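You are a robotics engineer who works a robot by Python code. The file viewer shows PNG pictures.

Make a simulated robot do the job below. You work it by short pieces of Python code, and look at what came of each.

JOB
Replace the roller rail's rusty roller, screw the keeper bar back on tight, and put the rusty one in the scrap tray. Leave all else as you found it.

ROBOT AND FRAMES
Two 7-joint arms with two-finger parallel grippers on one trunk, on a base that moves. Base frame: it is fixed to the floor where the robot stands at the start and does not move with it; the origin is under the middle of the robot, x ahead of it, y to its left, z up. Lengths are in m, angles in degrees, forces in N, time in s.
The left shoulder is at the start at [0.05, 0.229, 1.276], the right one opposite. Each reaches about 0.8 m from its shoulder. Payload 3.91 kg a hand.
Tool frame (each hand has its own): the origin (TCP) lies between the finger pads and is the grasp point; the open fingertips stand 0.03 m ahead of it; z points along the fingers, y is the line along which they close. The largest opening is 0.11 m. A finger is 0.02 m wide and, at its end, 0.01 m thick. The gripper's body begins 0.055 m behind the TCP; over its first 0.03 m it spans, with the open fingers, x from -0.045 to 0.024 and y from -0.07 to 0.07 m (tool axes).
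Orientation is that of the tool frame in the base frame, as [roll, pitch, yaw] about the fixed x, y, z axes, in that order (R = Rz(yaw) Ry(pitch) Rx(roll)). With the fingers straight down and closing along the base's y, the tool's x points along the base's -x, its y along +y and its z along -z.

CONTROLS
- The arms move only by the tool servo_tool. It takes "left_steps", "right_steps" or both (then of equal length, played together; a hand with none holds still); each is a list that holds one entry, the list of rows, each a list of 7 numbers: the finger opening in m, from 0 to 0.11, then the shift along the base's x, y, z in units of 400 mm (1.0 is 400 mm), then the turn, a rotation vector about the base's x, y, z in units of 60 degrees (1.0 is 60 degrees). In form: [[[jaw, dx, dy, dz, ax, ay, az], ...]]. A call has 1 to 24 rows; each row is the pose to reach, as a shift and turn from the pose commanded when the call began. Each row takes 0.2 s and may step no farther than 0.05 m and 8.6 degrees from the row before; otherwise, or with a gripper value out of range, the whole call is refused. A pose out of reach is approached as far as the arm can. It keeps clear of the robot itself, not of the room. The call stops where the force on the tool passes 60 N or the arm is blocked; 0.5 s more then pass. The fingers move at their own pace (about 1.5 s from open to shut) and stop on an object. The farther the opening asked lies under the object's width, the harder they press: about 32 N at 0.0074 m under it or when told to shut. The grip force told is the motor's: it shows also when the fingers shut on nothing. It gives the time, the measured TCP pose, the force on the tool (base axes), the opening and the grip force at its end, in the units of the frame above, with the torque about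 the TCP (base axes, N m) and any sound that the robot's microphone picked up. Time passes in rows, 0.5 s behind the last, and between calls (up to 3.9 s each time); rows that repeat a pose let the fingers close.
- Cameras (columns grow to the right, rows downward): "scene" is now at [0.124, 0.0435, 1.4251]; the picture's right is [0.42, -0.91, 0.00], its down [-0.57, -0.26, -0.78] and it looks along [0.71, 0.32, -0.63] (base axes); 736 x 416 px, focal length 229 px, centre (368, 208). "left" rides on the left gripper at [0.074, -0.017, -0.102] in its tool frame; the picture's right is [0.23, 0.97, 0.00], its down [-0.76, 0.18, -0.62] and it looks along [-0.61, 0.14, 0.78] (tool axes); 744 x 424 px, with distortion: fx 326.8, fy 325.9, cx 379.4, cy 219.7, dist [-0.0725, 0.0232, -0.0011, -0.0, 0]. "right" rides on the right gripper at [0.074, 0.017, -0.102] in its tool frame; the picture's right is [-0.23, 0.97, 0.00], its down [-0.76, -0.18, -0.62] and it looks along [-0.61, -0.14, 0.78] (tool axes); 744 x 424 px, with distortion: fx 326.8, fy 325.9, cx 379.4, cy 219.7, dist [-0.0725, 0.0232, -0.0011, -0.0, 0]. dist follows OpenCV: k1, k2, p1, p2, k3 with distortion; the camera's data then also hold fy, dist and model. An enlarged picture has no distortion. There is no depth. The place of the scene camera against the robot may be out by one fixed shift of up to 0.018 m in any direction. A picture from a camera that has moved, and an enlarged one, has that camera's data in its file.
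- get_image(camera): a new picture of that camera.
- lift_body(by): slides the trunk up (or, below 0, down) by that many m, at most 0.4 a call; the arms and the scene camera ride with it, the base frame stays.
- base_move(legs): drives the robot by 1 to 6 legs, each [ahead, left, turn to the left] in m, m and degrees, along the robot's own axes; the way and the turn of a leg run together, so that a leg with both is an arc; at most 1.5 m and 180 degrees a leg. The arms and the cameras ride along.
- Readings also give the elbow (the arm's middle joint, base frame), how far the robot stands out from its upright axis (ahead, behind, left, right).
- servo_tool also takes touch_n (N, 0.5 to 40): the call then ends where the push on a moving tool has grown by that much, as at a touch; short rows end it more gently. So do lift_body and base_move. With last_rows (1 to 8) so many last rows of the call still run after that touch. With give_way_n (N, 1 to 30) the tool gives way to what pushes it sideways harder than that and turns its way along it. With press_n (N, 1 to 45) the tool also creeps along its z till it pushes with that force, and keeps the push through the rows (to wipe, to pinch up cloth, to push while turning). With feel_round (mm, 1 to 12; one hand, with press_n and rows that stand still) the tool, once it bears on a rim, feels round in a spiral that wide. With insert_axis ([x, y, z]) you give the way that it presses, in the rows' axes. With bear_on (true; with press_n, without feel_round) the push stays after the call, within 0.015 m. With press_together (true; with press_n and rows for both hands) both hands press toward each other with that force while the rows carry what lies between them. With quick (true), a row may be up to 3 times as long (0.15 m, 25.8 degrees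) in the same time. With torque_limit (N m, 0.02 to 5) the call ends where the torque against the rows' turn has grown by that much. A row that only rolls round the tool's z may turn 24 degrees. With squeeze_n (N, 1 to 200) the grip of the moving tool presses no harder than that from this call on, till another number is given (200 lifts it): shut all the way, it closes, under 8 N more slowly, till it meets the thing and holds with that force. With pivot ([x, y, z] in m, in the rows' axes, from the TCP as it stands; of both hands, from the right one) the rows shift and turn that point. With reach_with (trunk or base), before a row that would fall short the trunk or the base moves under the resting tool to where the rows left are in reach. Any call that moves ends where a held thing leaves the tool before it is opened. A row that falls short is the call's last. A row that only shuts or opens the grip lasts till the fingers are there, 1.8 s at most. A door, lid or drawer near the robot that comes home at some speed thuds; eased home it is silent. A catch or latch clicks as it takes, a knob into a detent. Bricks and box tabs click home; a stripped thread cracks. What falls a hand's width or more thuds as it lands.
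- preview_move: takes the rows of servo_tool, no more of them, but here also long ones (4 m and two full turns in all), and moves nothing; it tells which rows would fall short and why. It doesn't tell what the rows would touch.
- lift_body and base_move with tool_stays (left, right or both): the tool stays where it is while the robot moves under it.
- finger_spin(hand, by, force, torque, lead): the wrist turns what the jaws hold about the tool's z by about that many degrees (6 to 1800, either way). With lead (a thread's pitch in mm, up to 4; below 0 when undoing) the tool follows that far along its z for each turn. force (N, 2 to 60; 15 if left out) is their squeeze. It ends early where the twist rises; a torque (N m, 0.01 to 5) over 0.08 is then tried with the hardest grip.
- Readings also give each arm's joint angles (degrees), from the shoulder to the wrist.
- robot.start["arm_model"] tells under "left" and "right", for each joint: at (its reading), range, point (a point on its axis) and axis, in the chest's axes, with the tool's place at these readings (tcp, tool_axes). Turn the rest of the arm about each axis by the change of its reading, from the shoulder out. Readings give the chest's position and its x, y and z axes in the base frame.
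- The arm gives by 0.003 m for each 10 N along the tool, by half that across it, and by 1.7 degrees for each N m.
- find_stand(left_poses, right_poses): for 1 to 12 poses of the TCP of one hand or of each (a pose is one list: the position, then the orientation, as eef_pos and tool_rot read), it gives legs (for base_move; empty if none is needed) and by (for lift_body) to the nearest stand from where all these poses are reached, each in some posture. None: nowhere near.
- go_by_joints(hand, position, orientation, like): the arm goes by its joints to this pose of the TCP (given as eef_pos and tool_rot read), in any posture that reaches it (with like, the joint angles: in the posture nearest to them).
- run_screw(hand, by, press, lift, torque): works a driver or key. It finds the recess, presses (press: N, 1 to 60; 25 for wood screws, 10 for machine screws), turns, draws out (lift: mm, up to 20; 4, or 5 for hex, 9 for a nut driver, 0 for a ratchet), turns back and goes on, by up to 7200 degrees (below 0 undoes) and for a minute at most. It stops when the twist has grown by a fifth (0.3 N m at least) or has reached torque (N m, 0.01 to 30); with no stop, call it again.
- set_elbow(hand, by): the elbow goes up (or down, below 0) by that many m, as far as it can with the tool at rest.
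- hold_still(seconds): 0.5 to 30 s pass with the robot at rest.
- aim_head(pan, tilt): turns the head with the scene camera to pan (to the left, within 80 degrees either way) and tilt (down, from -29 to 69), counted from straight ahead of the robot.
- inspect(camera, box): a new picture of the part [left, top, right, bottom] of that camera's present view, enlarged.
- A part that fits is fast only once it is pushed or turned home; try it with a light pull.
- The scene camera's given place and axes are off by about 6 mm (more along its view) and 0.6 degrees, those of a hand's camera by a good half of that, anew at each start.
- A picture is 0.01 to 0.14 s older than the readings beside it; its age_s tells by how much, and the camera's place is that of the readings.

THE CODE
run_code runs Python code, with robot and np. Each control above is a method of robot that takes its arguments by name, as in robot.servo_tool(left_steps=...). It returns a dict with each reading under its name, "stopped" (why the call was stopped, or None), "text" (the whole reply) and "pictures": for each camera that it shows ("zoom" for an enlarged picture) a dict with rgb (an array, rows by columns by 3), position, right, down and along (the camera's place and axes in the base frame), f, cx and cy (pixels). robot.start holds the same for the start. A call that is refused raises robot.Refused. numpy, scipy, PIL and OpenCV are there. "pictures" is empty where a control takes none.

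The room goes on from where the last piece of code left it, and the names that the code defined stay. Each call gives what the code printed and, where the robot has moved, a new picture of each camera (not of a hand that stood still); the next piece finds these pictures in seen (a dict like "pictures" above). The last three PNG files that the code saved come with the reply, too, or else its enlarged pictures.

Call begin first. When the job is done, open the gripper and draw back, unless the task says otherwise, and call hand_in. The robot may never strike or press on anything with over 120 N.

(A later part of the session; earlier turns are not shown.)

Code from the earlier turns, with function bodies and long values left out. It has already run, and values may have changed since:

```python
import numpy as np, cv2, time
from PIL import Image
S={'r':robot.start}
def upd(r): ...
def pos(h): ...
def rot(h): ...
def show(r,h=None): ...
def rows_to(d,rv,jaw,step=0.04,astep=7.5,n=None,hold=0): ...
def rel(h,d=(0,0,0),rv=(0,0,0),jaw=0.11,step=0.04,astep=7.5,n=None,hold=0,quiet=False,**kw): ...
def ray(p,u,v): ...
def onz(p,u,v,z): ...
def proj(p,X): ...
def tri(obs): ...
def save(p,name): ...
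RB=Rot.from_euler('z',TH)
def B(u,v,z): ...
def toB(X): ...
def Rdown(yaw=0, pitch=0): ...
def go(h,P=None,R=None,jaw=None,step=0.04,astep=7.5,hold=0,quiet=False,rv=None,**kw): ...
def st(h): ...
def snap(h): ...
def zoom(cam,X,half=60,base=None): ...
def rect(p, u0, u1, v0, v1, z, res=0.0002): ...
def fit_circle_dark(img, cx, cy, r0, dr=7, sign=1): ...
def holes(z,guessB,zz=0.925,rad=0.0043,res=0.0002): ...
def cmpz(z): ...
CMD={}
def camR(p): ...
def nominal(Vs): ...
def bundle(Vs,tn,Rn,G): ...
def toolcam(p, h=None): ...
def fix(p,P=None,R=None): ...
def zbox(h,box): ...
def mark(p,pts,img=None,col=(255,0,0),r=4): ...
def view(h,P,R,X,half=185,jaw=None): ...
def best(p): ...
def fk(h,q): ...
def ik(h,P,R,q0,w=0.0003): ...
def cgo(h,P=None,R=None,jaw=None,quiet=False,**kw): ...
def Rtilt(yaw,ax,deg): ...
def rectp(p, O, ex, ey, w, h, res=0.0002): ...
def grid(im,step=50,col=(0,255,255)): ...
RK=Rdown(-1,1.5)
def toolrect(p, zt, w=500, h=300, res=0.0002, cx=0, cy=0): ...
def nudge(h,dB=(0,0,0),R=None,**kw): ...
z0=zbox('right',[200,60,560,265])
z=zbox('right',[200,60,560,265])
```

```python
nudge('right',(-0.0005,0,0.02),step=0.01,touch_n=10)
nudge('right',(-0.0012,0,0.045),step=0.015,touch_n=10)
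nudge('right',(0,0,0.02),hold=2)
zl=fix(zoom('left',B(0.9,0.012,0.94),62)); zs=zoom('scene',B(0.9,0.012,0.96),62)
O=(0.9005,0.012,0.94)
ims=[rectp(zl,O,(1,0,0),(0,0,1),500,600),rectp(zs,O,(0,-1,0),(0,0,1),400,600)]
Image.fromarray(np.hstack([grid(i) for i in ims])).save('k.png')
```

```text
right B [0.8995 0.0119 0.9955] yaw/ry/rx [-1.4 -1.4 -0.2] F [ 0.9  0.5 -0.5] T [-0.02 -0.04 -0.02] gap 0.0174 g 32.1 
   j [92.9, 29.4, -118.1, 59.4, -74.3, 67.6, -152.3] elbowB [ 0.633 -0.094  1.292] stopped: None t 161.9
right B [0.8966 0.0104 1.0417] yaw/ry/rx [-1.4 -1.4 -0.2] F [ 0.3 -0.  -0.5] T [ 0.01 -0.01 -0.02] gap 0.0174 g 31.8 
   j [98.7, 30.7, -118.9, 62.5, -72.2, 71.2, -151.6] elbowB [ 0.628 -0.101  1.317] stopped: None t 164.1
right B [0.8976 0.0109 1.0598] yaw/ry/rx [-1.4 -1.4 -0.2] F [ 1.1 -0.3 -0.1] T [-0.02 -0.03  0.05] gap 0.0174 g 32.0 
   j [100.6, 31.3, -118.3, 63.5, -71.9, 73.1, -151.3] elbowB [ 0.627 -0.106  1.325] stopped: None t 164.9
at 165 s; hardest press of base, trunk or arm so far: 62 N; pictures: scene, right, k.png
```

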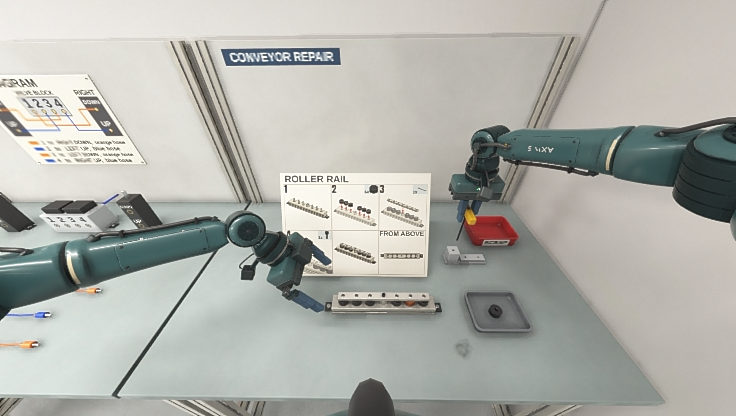

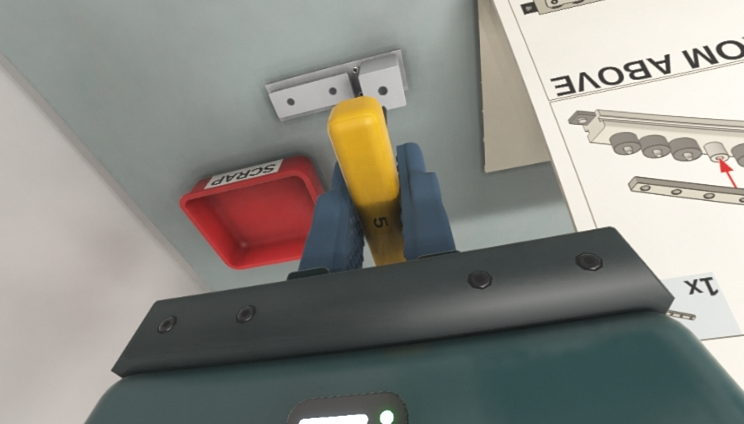

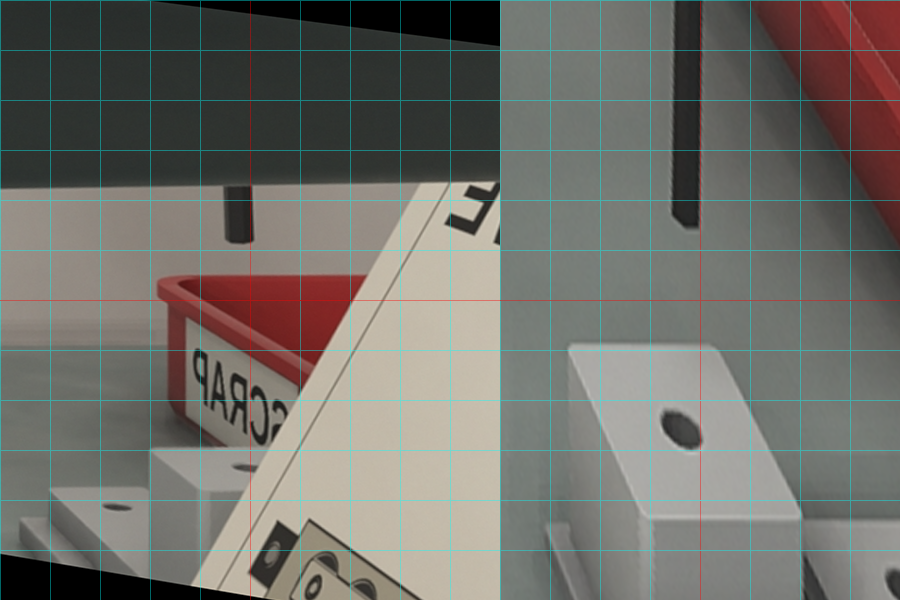

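```python
cgo('right',B(0.76,0.01,1.07),Rdown(-1),quiet=True)
cgo('right',B(0.747,0.2346,1.07),Rdown(-1),quiet=True)
cgo('right',B(0.747,0.2346,1.043),Rdown(-1),hold=2)
def sideviews(O=(0.747,0.2346,0.93),w=300,h=400,res=0.0001):
    zl=fix(zoom('left',B(*O),62)); zs=zoom('scene',B(*O),62)
    return grid(rectp(zl,O,(1,0,0),(0,0,1),w,h,res)),grid(rectp(zs,O,(0,-1,0),(0,0,1),w,h,res))
L=[];Sx=[]
for yw in (-1,-91,-181):
    cgo('right',None,Rdown(yw),hold=3)
    a_,b_=sideviews(); L.append(a_); Sx.append(b_)
Image.fromarray(np.vstack([np.hstack(L),np.hstack(Sx)])).save('k.png')
```

```text
right B [0.7472 0.2367 1.0437] yaw/ry/rx [-1.1  0.  -0.3] F [ 0.4 -0.1 -0.6] T [ 0.02  0.01 -0.03] gap 0.0174 g 31.7 
   j [104.0, 15.3, -116.9, 95.3, -77.6, 66.6, -104.7] elbowB [ 0.65 -0.02  1.35] stopped: None t 168.7
right B [0.7476 0.2365 1.0438] yaw/ry/rx [-1.2  0.1 -0.3] F [-0.6  0.4 -0.7] T [ 0.02 -0.03  0.01] gap 0.0174 g 31.5 
   j [104.0, 15.4, -116.9, 95.3, -77.6, 66.7, -104.8] elbowB [ 0.65 -0.02  1.35] stopped: None t 169.5
right B [0.7467 0.2368 1.0414] yaw/ry/rx [-90.9   0.3  -0.3] F [-0.1 -0.6 -0.4] T [-0.02 -0.07 -0.02] gap 0.0174 g 32.0 
   j [109.8, 12.0, -124.6, 95.0, -70.3, 60.1, -17.6] elbowB [ 0.646 -0.008  1.377] stopped: None t 172.6
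right B [0.7467 0.2365 1.0414] yaw/ry/rx [178.8   0.2   0.2] F [-0.3  0.2 -0.4] T [-0.01 -0.04  0.  ] gap 0.0174 g 31.9 
   j [113.4, 9.7, -129.3, 95.2, -65.3, 55.6, 70.6] elbowB [0.643 0.003 1.394] stopped: None t 175.9
at 176 s; hardest press of base, trunk or arm so far: 62 N; pictures: scene, right, k.png
```

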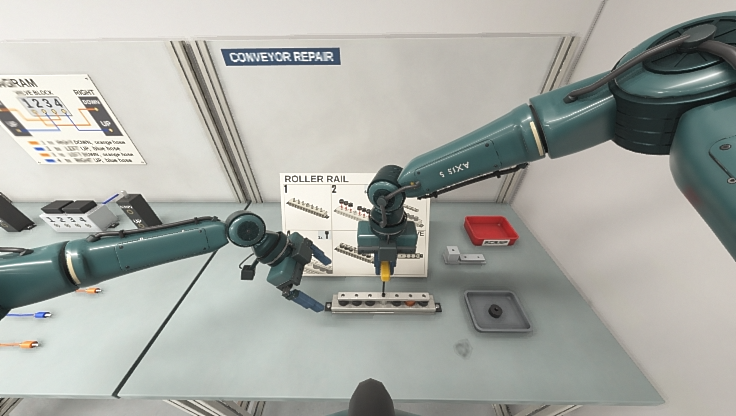

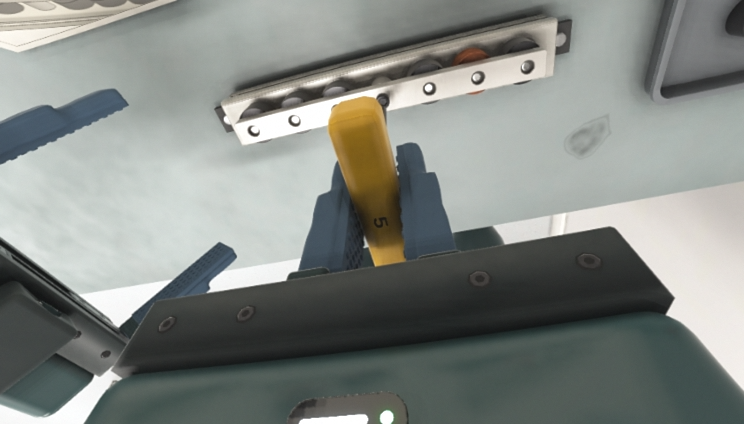

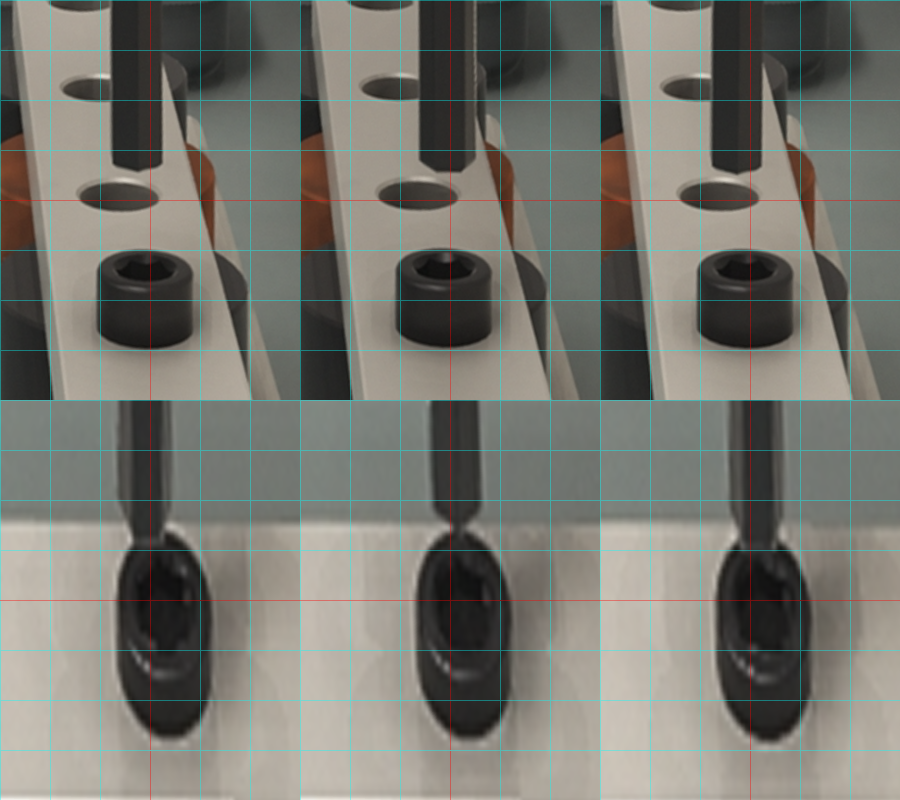

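```python
nudge('right',(0.0,-0.001,-0.0045),Rdown(-91),hold=3)
a_,b_=sideviews()
r=upd(robot.run_screw(hand='right',by=-720,press=10,lift=5)); print(r['text']); st('right')
c_,d_=sideviews()
Image.fromarray(np.hstack([a_,b_,c_,d_])).save('k.png')
```

```text
right B [0.7464 0.2348 1.0397] yaw/ry/rx [-91.    0.3  -0.3] F [-0.1 -0.4 -0.6] T [-0.01  0.   -0.03] gap 0.0174 g 32.1 
   j [106.1, 14.0, -120.5, 95.0, -74.9, 63.5, -15.9] elbowB [ 0.651 -0.018  1.36 ] stopped: None t 179.2
clock: 236.4
left_eef_pos: [0.683, 0.4893, 0.9988]
left_tool_rot: [179.1, 34.8, 96.7]
left_force: [-0.1, -0.2, 0.5]
left_torque: [-0.02, -0.01, 0.02]
left_finger_gap: 0.11
left_grasp_force: 0.0
left_joint angles: [73.3, 50.4, -91.8, 103.5, 100.7, -51.3, -47.1]
left_elbow: [0.4516, 0.797, 1.22]
right_eef_pos: [0.7068, 0.335, 1.0395]
right_tool_rot: [-180.0, 0.1, -147.3]
right_force: [-1.3, -0.8, -0.5]
right_torque: [-0.02, 0.01, 0.0]
right_finger_gap: 0.0171
right_grasp_force: 32.1
right_joint angles: [95.1, 19.2, -105.9, 95.6, -86.4, 75.4, -129.6]
right_elbow: [0.6546, 0.045, 1.3008]
trunk travel left (down, up): [-0.502, 0.001]
robot x, y, heading: [0.2615, 0.3129, 8.0]
stands out: [0.51, 0.295, 0.518, 0.375]
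chest position: [0.264, 0.3113, 1.282]
chest axes: [[0.9906, 0.1371, 0.0], [-0.1371, 0.9906, -0.0001], [-0.0001, 0.0001, 1.0]]
head pan, tilt: [0.0, 38.1]
hardest press of base, trunk or arm so far: 62 N
stops so far: 1
turned: -544.0
right B [0.7465 0.2334 1.0395] yaw/ry/rx [24.7 -0.1  0. ] F [-1.4 -0.6 -0.5] T [-0.02  0.01  0.  ] gap 0.0171 g 32.1 
   j [95.1, 19.2, -105.9, 95.6, -86.4, 75.4, -129.6] elbowB [ 0.654 -0.047  1.301] stopped: None t 236.4
at 236 s; hardest press of base, trunk or arm so far: 62 N; pictures: scene, right, left, k.png
```

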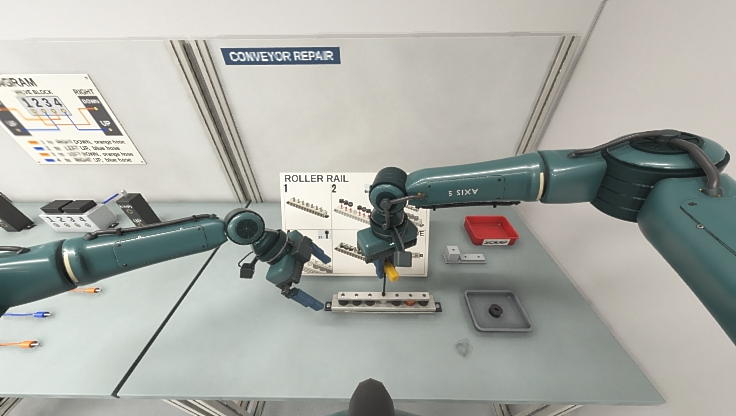

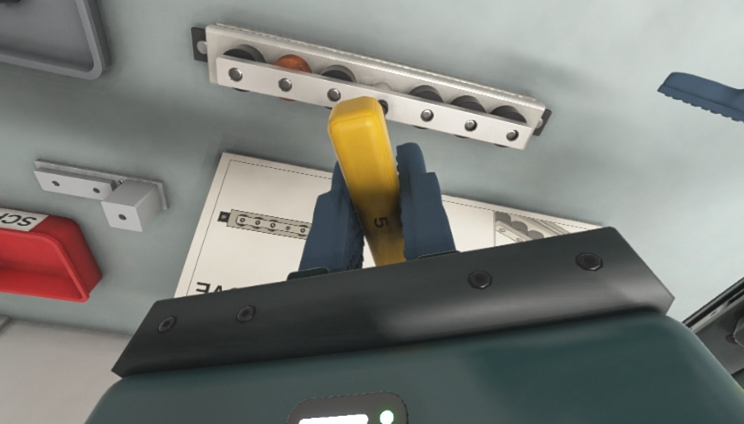

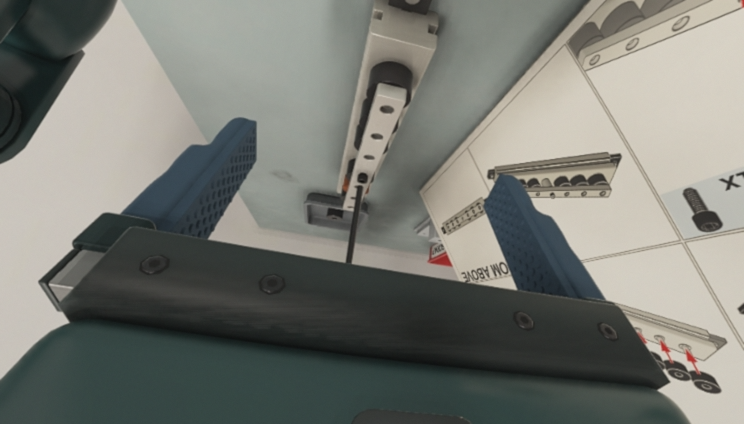

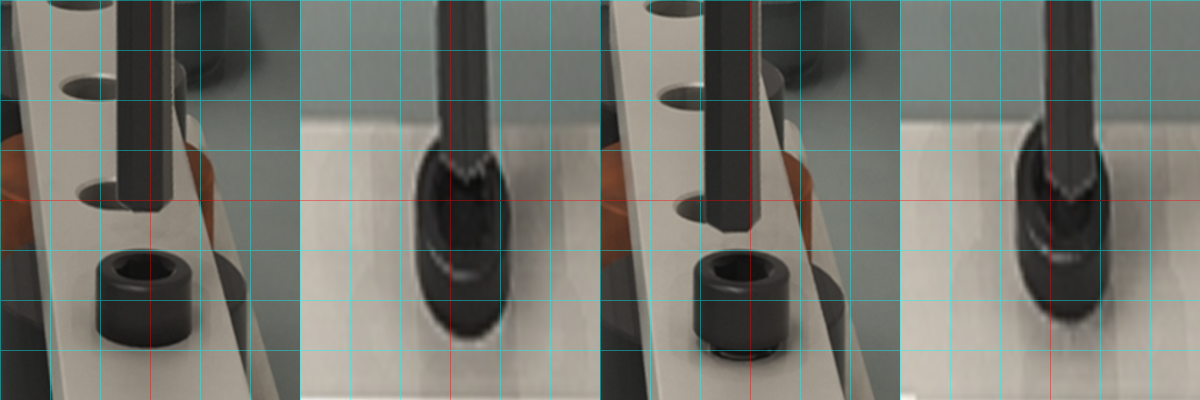

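```python
def tail(r): 
    t=r['text']; return t[t.find('stops so far'):].replace('\n',' | ')
ims=[]
for i in range(2):
    t0=time.time()
    r=upd(robot.run_screw(hand='right',by=-1080,press=10,lift=5)); print(tail(r),r['stopped'],round(time.time()-t0)); st('right')
    c_,d_=sideviews(); ims+= [c_,d_]
    if r['stopped']: break
Image.fromarray(np.hstack(ims)).save('k.png')
```

```text
stops so far: 1 | turned: -970.0 None 49
right B [0.7477 0.2337 1.0419] yaw/ry/rx [9.1 0.3 0.2] F [ 0.3  0.4 -0.3] T [0.   0.   0.03] gap 0.0171 g 32.3 
   j [90.2, 20.4, -99.5, 95.3, -90.3, 80.5, -114.1] elbowB [ 0.653 -0.051  1.284] stopped: None t 284.7
stops so far: 1 | turned: -970.0 | stopped: it comes no further out it comes no further out 43
right B [0.7465 0.2327 1.0403] yaw/ry/rx [-6.5  0.8  0.3] F [-1.1  0.1 -1. ] T [-0.04 -0.   -0.01] gap 0.0171 g 32.4 
   j [87.3, 20.6, -96.1, 94.9, -92.4, 83.2, -99.2] elbowB [ 0.651 -0.05   1.266] stopped: it comes no further out t 332.4
at 332 s; hardest press of base, trunk or arm so far: 62 N; pictures: scene, right, left, k.png
```

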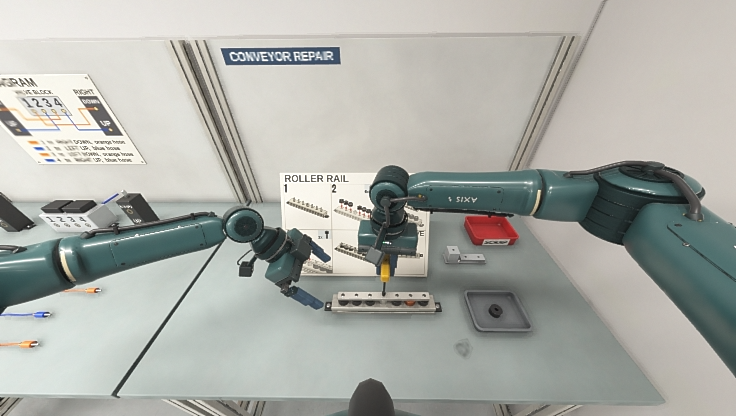

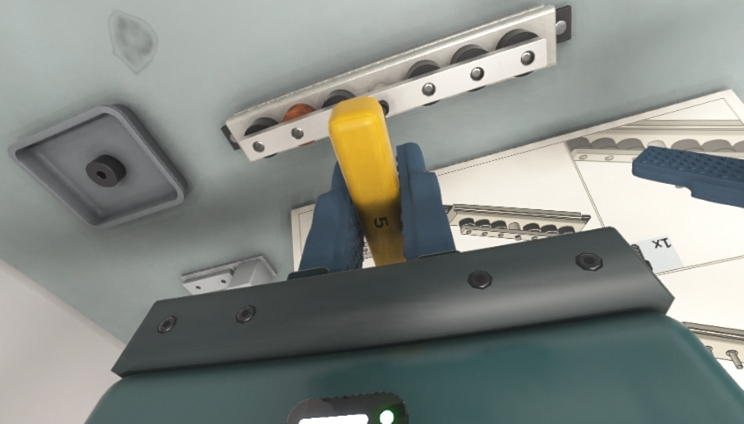

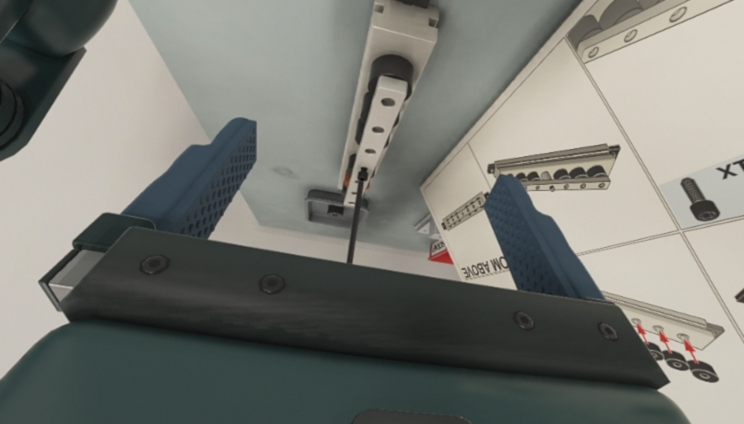

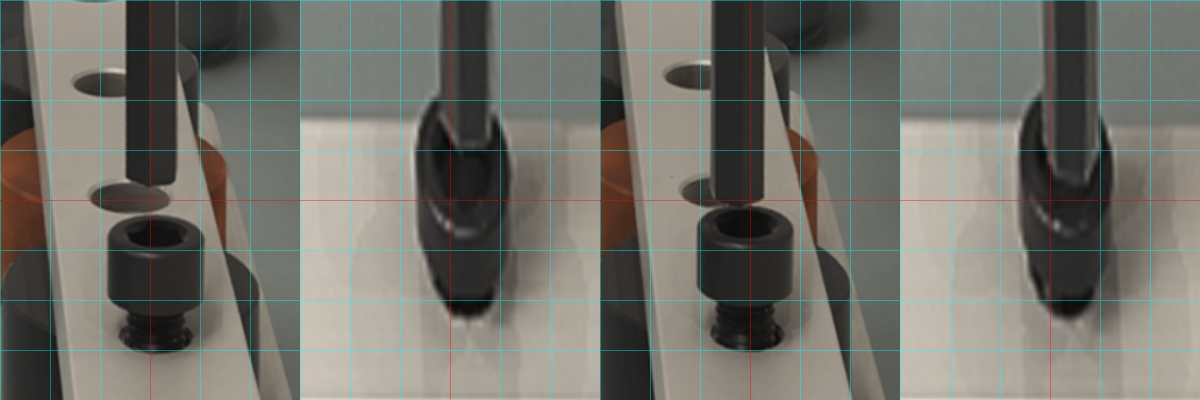

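```python
CMD['right']=[pos('right').copy(),rot('right')]
nudge('right',(0,0,0.03),step=0.015)
cgo('right',B(0.76,0.011,1.07),Rdown(-1),quiet=True)
cgo('right',B(0.90,0.011,1.06),Rdown(-1),quiet=True)
cgo('right',B(0.9015,0.0115,1.022),Rdown(-1),step=0.02,hold=3)
a_,b_=sideviews((0.9015,0.012,0.91),400,400)
z=zbox('right',[200,60,560,265])
Image.fromarray(np.hstack([a_,b_,grid(toolrect(z,-0.011,600,400))])).save('k.png')
```

```text
right B [0.7482 0.2344 1.0702] yaw/ry/rx [-6.5  0.8  0.3] F [0.5 0.1 0.1] T [-0.05 -0.03  0.  ] gap 0.0171 g 31.9 
   j [86.6, 20.9, -89.4, 95.5, -92.5, 89.7, -99.2] elbowB [ 0.652 -0.049  1.267] stopped: None t 333.5
right B [0.9031 0.0126 1.0203] yaw/ry/rx [-1.1 -0.1 -0.3] F [-0.3  1.4 -0.9] T [0.01 0.02 0.03] gap 0.0171 g 31.8 
   j [82.5, 31.1, -89.4, 57.7, -94.0, 83.8, -152.2] elbowB [ 0.627 -0.102  1.243] stopped: None t 337.5
at 338 s; hardest press of base, trunk or arm so far: 62 N; pictures: scene, right, k.png
```

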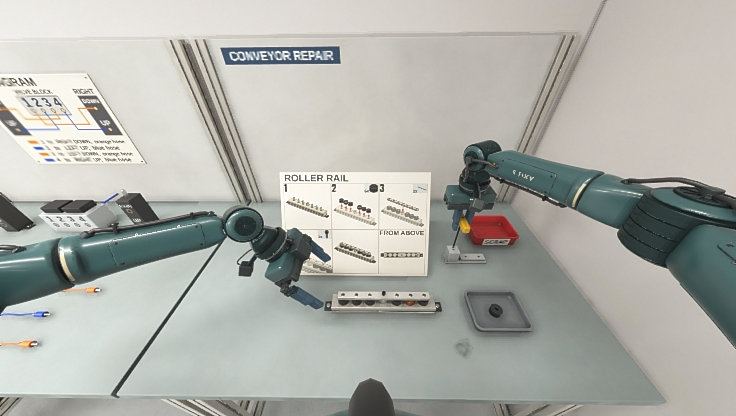

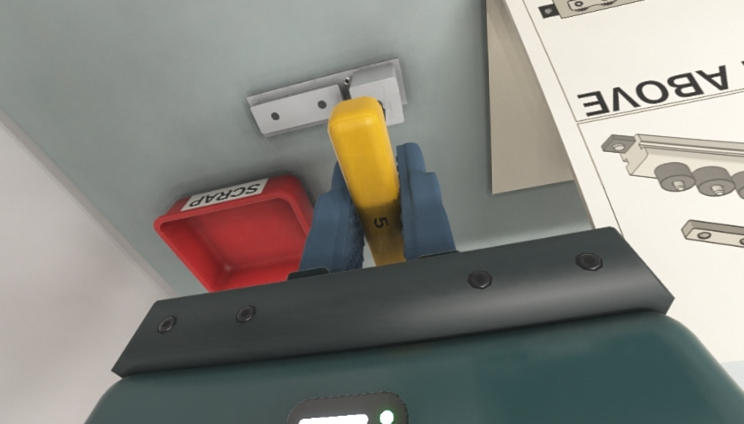

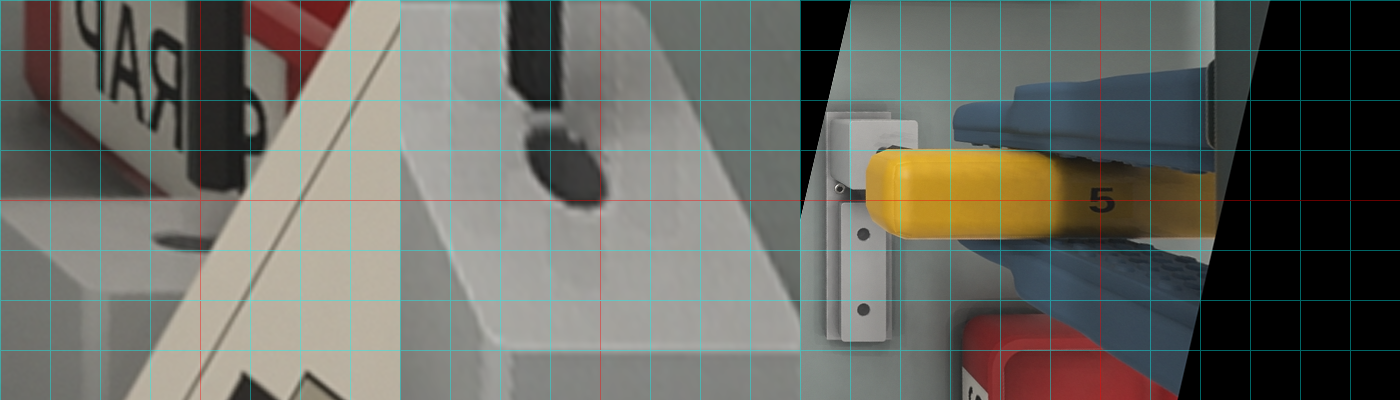

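```python
nudge('right',(-0.0018,-0.0022,-0.002),hold=3)
a_,b_=sideviews((0.9015,0.012,0.91),400,400)
Image.fromarray(np.hstack([a_,b_])).save('k.png')
```

```text
right B [0.9008 0.0117 1.0193] yaw/ry/rx [-1.1 -0.1 -0.3] F [-0.  -0.1 -0.3] T [ 0.01 -0.01  0.03] gap 0.0171 g 32.0 
   j [82.2, 31.7, -89.5, 58.6, -94.1, 83.6, -151.9] elbowB [ 0.627 -0.107  1.245] stopped: None t 338.4
at 338 s; hardest press of base, trunk or arm so far: 62 N; pictures: scene, k.png
```

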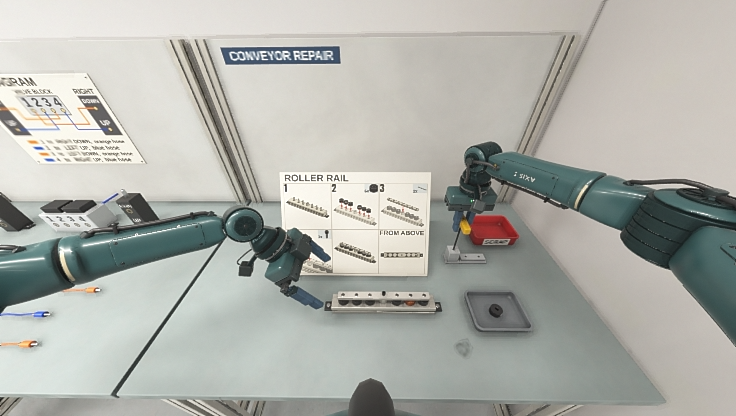

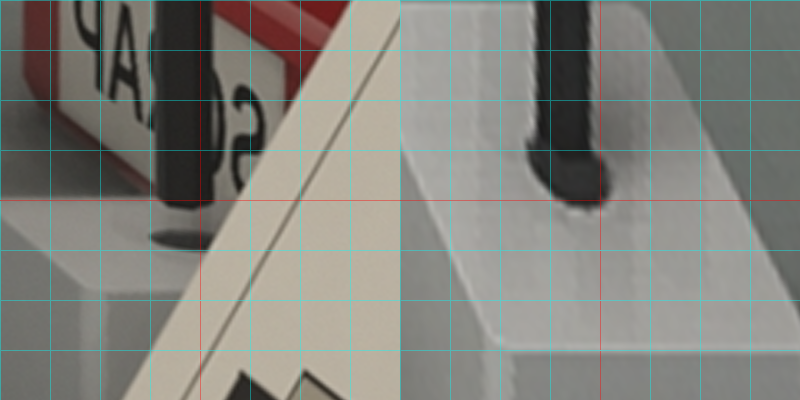

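```python
HOLDER_CMD=CMD['right'][0].copy()
r=nudge('right',(0,0,-0.012),step=0.003,touch_n=4)
if not r['stopped']:
    r=nudge('right',(0,0,-0.028),step=0.005,touch_n=5)
if not r['stopped']:
    r=nudge('right',(0,0,-0.007),step=0.001,touch_n=3)
print(tail(r))
```

```text
right B [0.9015 0.0114 1.0067] yaw/ry/rx [-1.1 -0.2 -0.2] F [-0.3  0.9 -0.3] T [ 0.09 -0.02 -0.02] gap 0.0171 g 31.9 
   j [81.1, 31.6, -89.7, 58.1, -94.4, 82.2, -152.2] elbowB [ 0.626 -0.102  1.241] stopped: None t 339.8
right B [0.9011 0.0113 0.9793] yaw/ry/rx [-1.2 -0.3 -0.2] F [ 1.3  2.1 -0.8] T [ 0.13 -0.09 -0.02] gap 0.0171 g 31.8 
   j [78.5, 30.6, -90.1, 55.9, -95.1, 79.3, -153.1] elbowB [ 0.628 -0.1    1.227] stopped: None t 341.4
right B [0.9005 0.0103 0.9751] yaw/ry/rx [-1.1 -0.1 -0.2] F [ 0.8 -0.   1.3] T [-0.03 -0.05  0.02] gap 0.0171 g 32.3 
   j [78.1, 30.1, -90.2, 55.2, -95.2, 79.0, -153.4] elbowB [ 0.625 -0.096  1.225] stopped: stopped in row 8 (right hand): the force on the tool changed by as much as was asked; the commanded pose now lies on the row's line, as far along as the tool got t 343.4
stops so far: 1 | stopped in row 8 (right hand): the force on the tool changed by as much as was asked; the commanded pose now lies on the row's line, as far along as the tool got
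at 343 s; hardest press of base, trunk or arm so far: 62 N; pictures: scene, right
```

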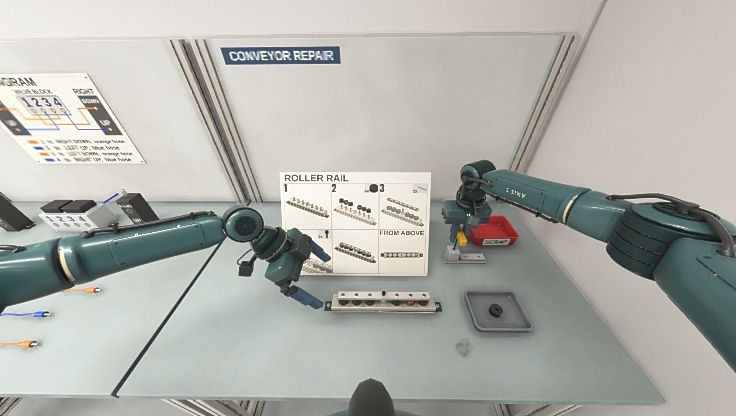

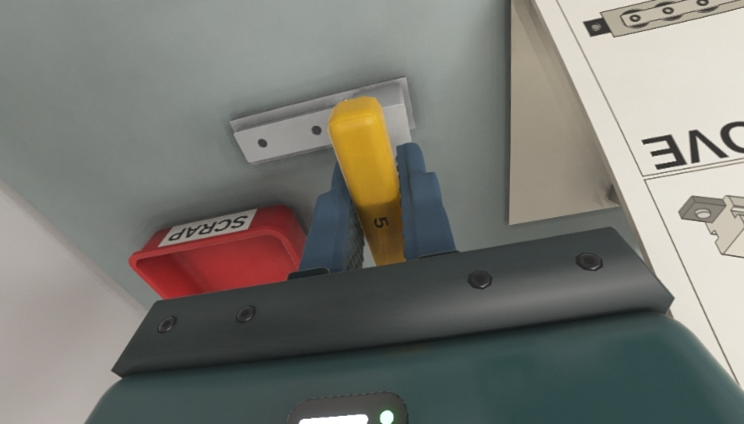

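```python
cgo('right',jaw=0.05,hold=4,quiet=True)
nudge('right',(0,0,0.075),step=0.02,quiet=True)
NR=B(0.725,-0.045,0.878)
cgo('right',B(0.76,-0.03,1.05),Rdown(-1),jaw=0.07,quiet=True)
N1=view('right',B(0.725,-0.045,0.98),Rdown(-1),NR,80)
N2=view('right',B(0.725,-0.045,0.98),Rdown(-91),NR,80)
Image.fromarray(np.vstack([N1[1]['rgb'],N2[1]['rgb']]).astype(np.uint8)).save('k.png')
```

```text
err [-0.2 -0.  -0.3] [-0.17 -0.22 -0.3 ] None [74.4, 64.6, -91.5, 106.8, -101.4, 77.1, -135.3] elbow [ 0.5   -0.228  1.24 ]
err [-0.2  1.   0.5] [ 0. -0. -0.] None [73.4, 64.7, -90.1, 106.6, -101.3, 77.7, -46.0] elbow [ 0.499 -0.232  1.237]
at 352 s; hardest press of base, trunk or arm so far: 62 N; pictures: scene, right, k.png
```

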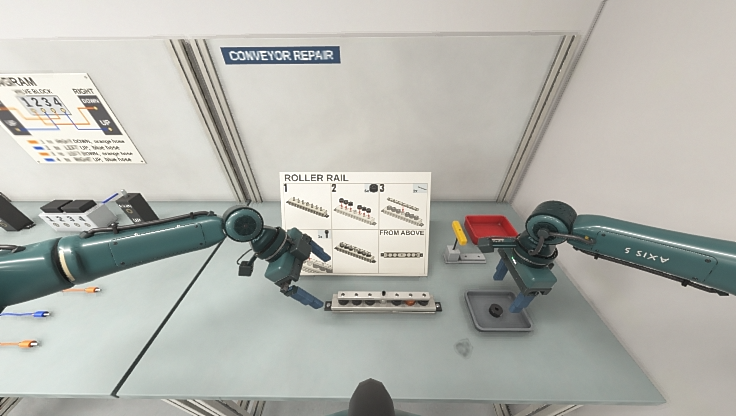

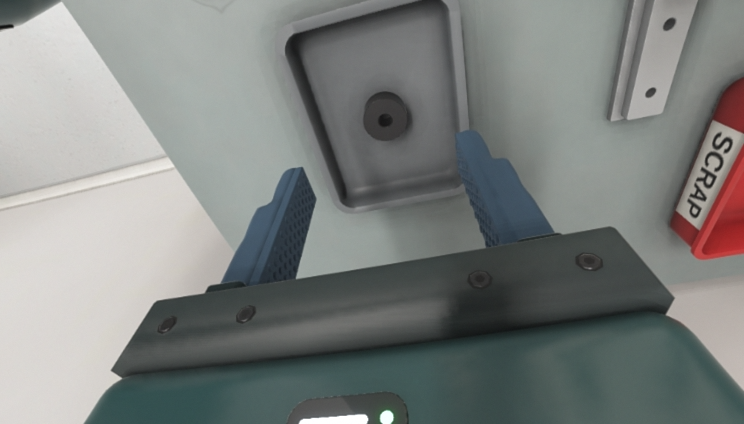

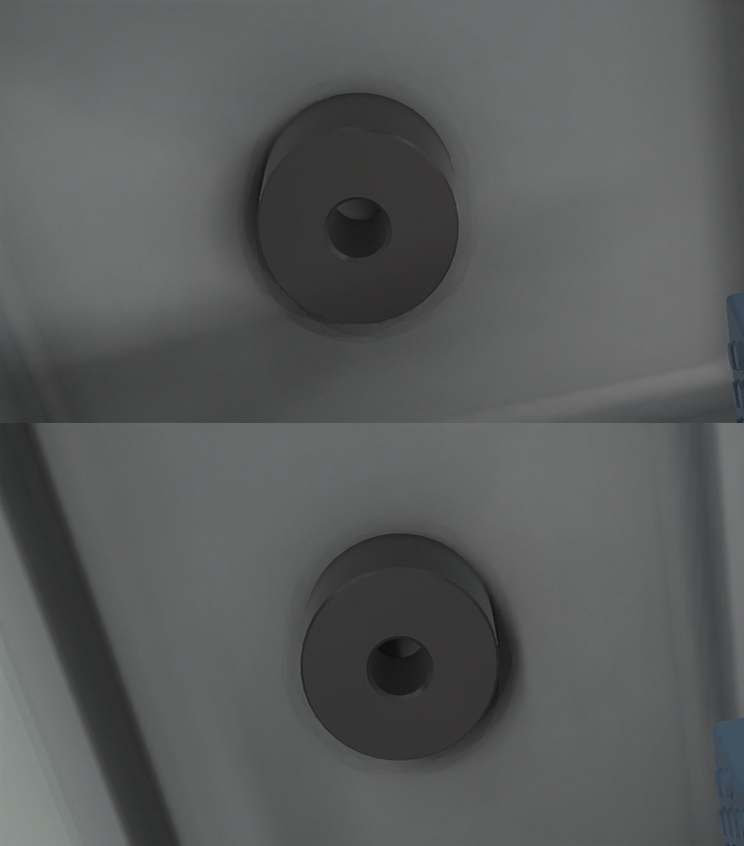

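```python
print(S['r']['stands out'])
X,e=tri([(best(N1[1]),358,229),(best(N2[1]),400,666-423)]); NRtop=toB(X); print(NRtop,e)
ims=[grid(rectp(best(n[1]),NRtop,(0,-1,0),(1,0,0),450,450,0.0001)) for n in (N1,N2)]
r=upd(robot.set_elbow(hand='right',by=0.09)); st('right'); print(r['stands out'])
CMD['left'][0]=0.5*(CMD['left'][0]+pos('left'))
RBAR=Rdown(-91.1)
cgo('left',B(0.745,0.39,1.03),RBAR,jaw=0.05,quiet=True)
cgo('left',B(0.747,0.2346,1.03),RBAR,quiet=True)
cgo('left',B(0.747,0.2346,0.975),RBAR,hold=3)
z=zbox('left',[220,40,540,222])
ims.append(grid(toolrect(z,0.975-0.9157,600,450)))
Image.fromarray(np.hstack(ims)).save('k.png')
```

```text
[0.51, 0.295, 0.519, 0.563]
[ 0.7271 -0.05    0.8785] [0.0003738331637352611, 0.00037383316373537537]
right B [ 0.7251 -0.0439  0.9804] yaw/ry/rx [-90.9   0.   -0.1] F [ 0.7  0.4 -0.3] T [ 0.02 -0.   -0.01] gap 0.0702 g 0.1 
   j [106.3, 57.8, -133.4, 106.2, -89.5, 59.4, -44.2] elbowB [ 0.528 -0.213  1.318] stopped: None t 354.1
[0.51, 0.295, 0.518, 0.557]
left B [0.7458 0.2334 0.9816] yaw/ry/rx [-91.1  -0.5   0.2] F [-0.3 -0.6 -0.4] T [ 0.02  0.03 -0.02] gap 0.0502 g 0.0 
   j [82.8, 6.3, -101.8, 82.5, 84.0, -76.7, -13.3] elbowB [0.663 0.515 1.241] stopped: None t 358.8
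at 359 s; hardest press of base, trunk or arm so far: 62 N; pictures: scene, left, k.png
```

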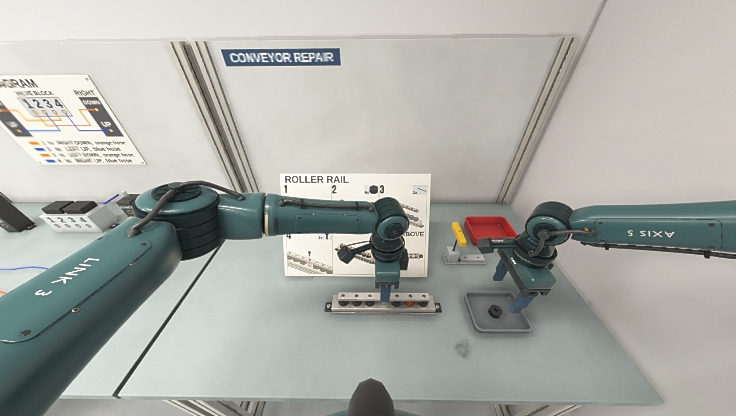

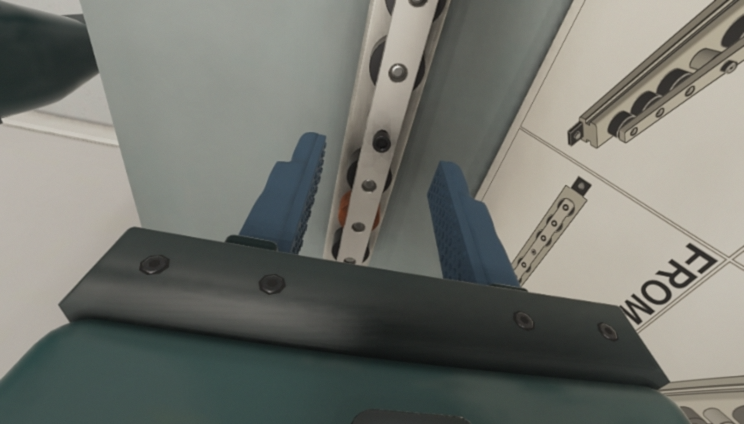

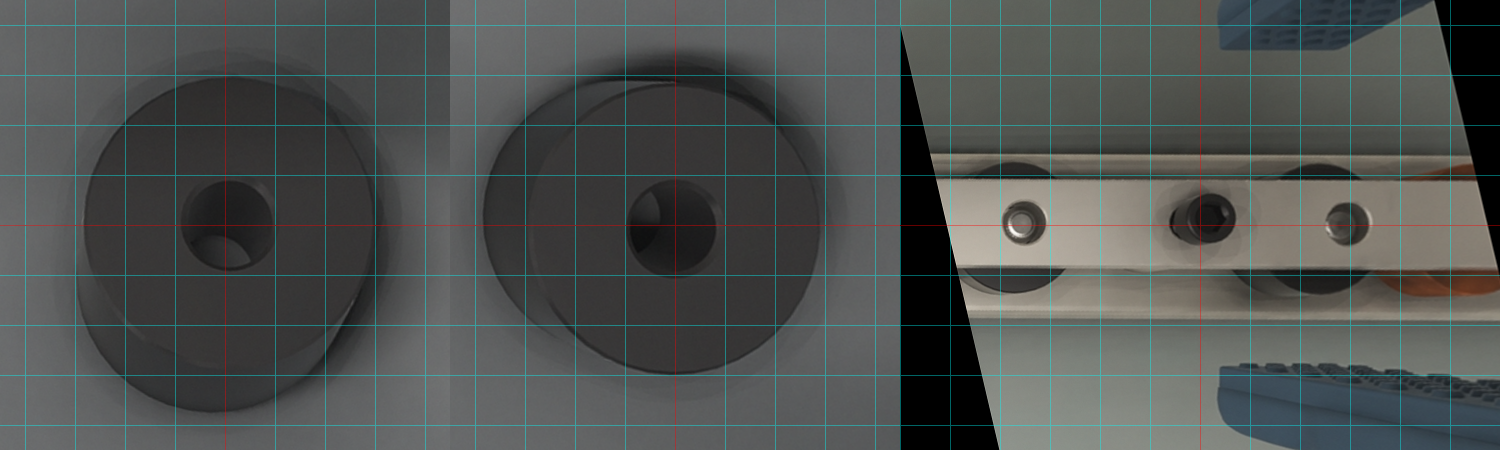

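```python
CMD['left'][0]=B(0.7461,0.2342,0.9816)
cgo('left',B(0.747,0.2346,0.96),Rtilt(-91.1,[0,1,0],0.3),jaw=0.035,hold=1,quiet=True)
cgo('left',B(0.747,0.2346,0.9365),step=0.006,hold=3,touch_n=5)
z=zbox('left',[220,40,540,222])
zs=zoom('scene',B(0.747,0.2346,0.915),62)
Image.fromarray(np.vstack([grid(toolrect(z,0.9365-0.9157,736,300,0.00015,cx=0.01)),zs['rgb']]).astype(np.uint8)).save('k.png')
```

```text
left B [0.7472 0.2347 0.9353] yaw/ry/rx [-91.1  -0.    0.1] F [ 0.3 -0.1  0.5] T [-0.01  0.    0.03] gap 0.0352 g 0.0 
   j [77.7, 4.8, -103.8, 77.6, 80.9, -73.3, -15.4] elbowB [0.658 0.506 1.214] stopped: None t 361.0
at 361 s; hardest press of base, trunk or arm so far: 62 N; pictures: scene, left, k.png
```

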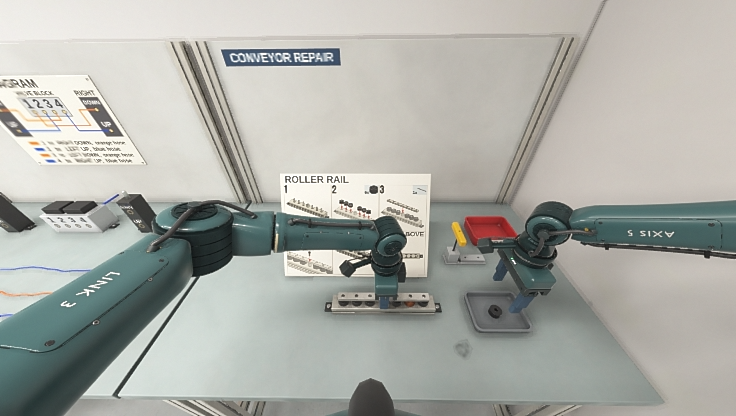

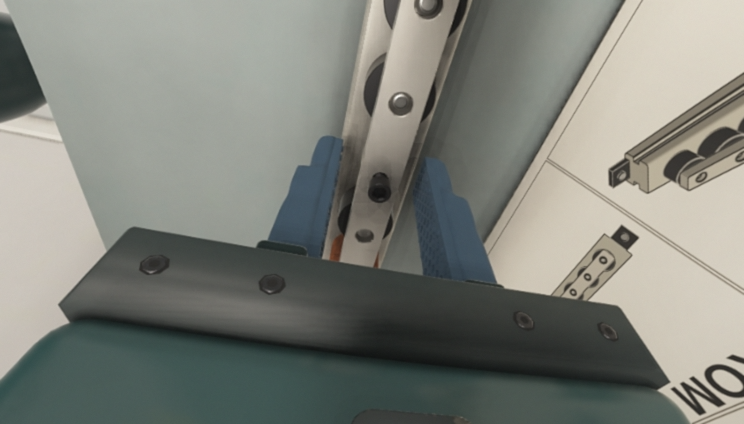

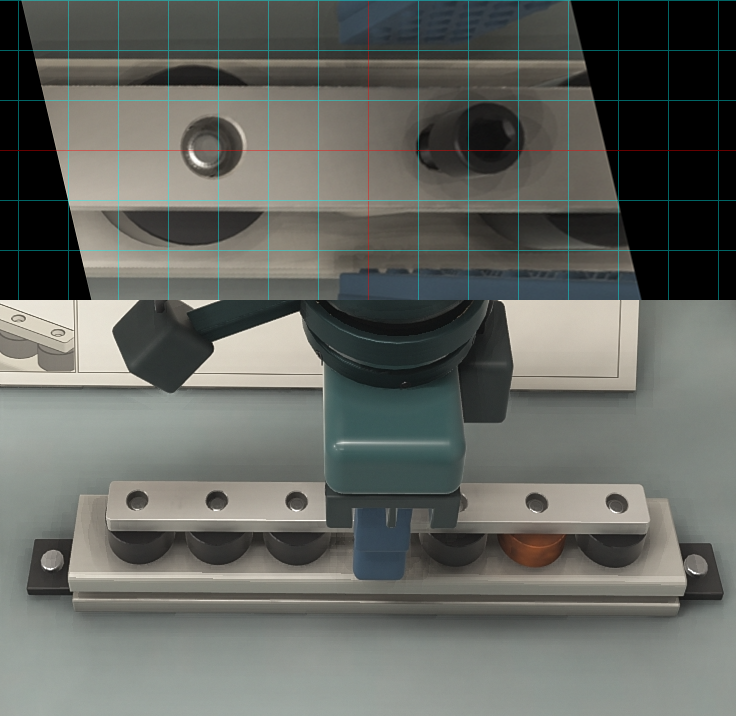

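```python
nudge('left',(0.0003,0,0),jaw=0.022,hold=2,quiet=True)
r=cgo('left',jaw=0.0,hold=3)
r=upd(robot.hold_still(seconds=1)); print(toB(r['left_mean force']))
BAR0=dict(cmd=(CMD['left'][0].copy(),CMD['left'][1]),read=(pos('left').copy(),rot('left')),img=snap('left'),z=zbox('left',[220,0,540,182]),zs=zoom('scene',B(0.747,0.2346,0.915),62))
r=nudge('left',(0,0,0.004),step=0.001,touch_n=6)
r=upd(robot.hold_still(seconds=1)); print(toB(r['left_mean force']))
r=nudge('left',(0,0,0.005),step=0.001,touch_n=5)
r=upd(robot.hold_still(seconds=1)); print(toB(r['left_mean force']))
z=zbox('left',[220,40,540,222])
zs=zoom('scene',B(0.747,0.2346,0.915),62)
Image.fromarray(np.vstack([z['rgb'][:,:736],zs['rgb']]).astype(np.uint8)).save('k.png')
```

```text
left B [0.7476 0.2348 0.9353] yaw/ry/rx [-91.1   0.1   0.2] F [-1.   0.6 -0.3] T [0.01 0.05 0.01] gap 0.0179 g 32.4 
   j [77.7, 4.8, -103.7, 77.4, 81.0, -73.4, -15.5] elbowB [0.658 0.506 1.214] stopped: None t 363.2
[-1.0398  0.1461 -0.08  ]
left B [0.7476 0.2348 0.9353] yaw/ry/rx [-91.1   0.1   0.2] F [-0.1  0.2  0.1] T [0.02 0.02 0.  ] gap 0.0179 g 32.4 
   j [77.7, 4.8, -103.7, 77.5, 80.9, -73.5, -15.4] elbowB [0.658 0.506 1.214] stopped: stopped in row 5 (left hand): the force on the tool changed by as much as was asked; the commanded pose now lies on the row's line, as far along as the tool got t 365.9
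[-0.5189 -0.6743 -1.91  ]
left B [0.7476 0.2348 0.9353] yaw/ry/rx [-91.1   0.1   0.2] F [-1.4  1.1 -0.5] T [0.04 0.08 0.02] gap 0.0179 g 31.9 
   j [77.6, 4.8, -103.5, 77.5, 80.7, -73.6, -15.4] elbowB [0.657 0.506 1.214] stopped: stopped in row 4 (left hand): the force on the tool changed by as much as was asked; the commanded pose now lies on the row's line, as far along as the tool got t 368.3
[-1.5119  2.5351 -1.84  ]
at 369 s; hardest press of base, trunk or arm so far: 62 N; pictures: scene, left, k.png
```

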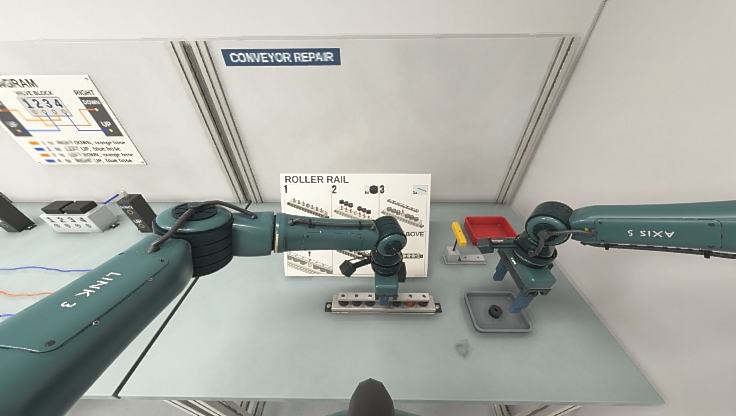

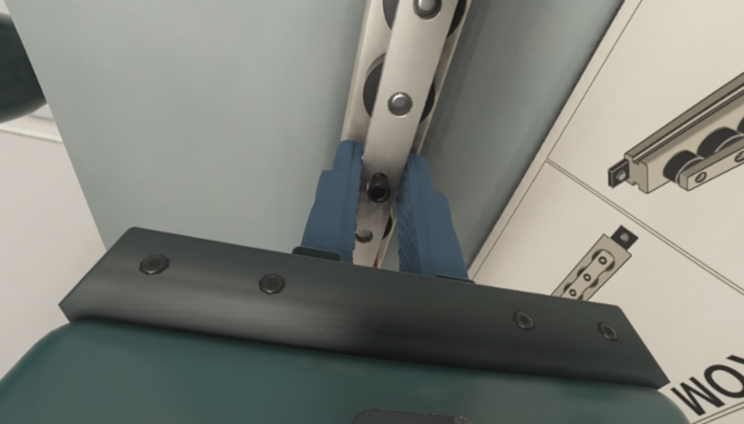

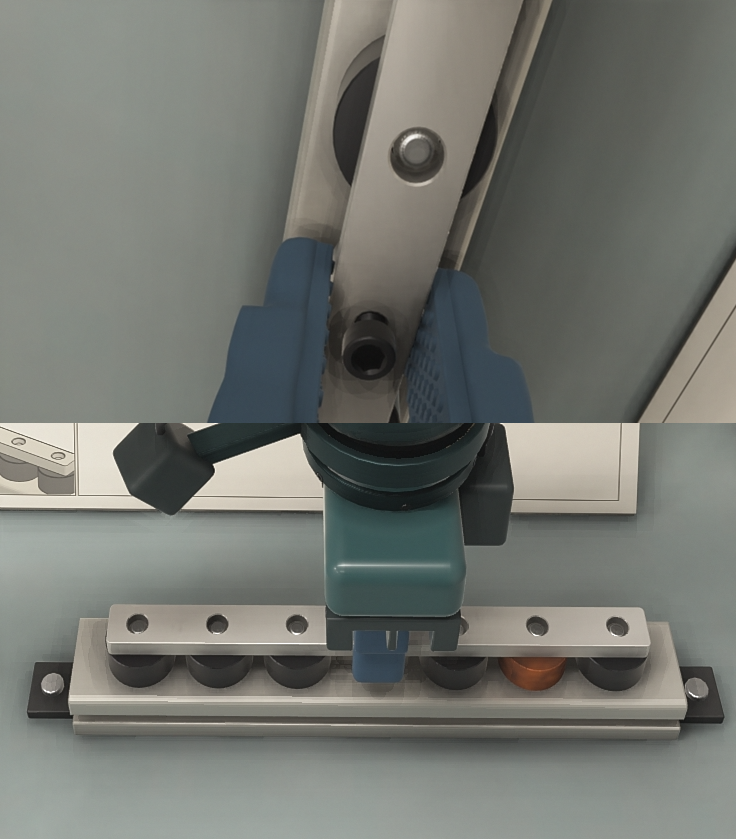

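```python
CMD['left']=[BAR0['cmd'][0].copy(),BAR0['cmd'][1]]
nudge('left',(0,0,0),jaw=0.03,hold=3,quiet=True)
nudge('left',(0,0,0.0135),step=0.005,jaw=0.03,hold=1,quiet=True)
nudge('left',(0,0,0),jaw=0.018,hold=3)
z=zbox('left',[280,100,480,214])
zz=pos('left')[2]
Image.fromarray(np.vstack([grid(toolrect(z,zz-0.9265,744,300,0.0001)),z['rgb']]).astype(np.uint8)).save('k.png')
```

```text
left B [0.7475 0.2338 0.9509] yaw/ry/rx [-91.1   0.1   0.2] F [ 0.1 -0.6 -0.2] T [-0.03  0.02  0.04] gap 0.0178 g 0.1 
   j [78.9, 5.3, -102.5, 79.0, 81.6, -75.1, -15.0] elbowB [0.658 0.509 1.222] stopped: None t 372.8
at 373 s; hardest press of base, trunk or arm so far: 62 N; pictures: scene, left, k.png
```

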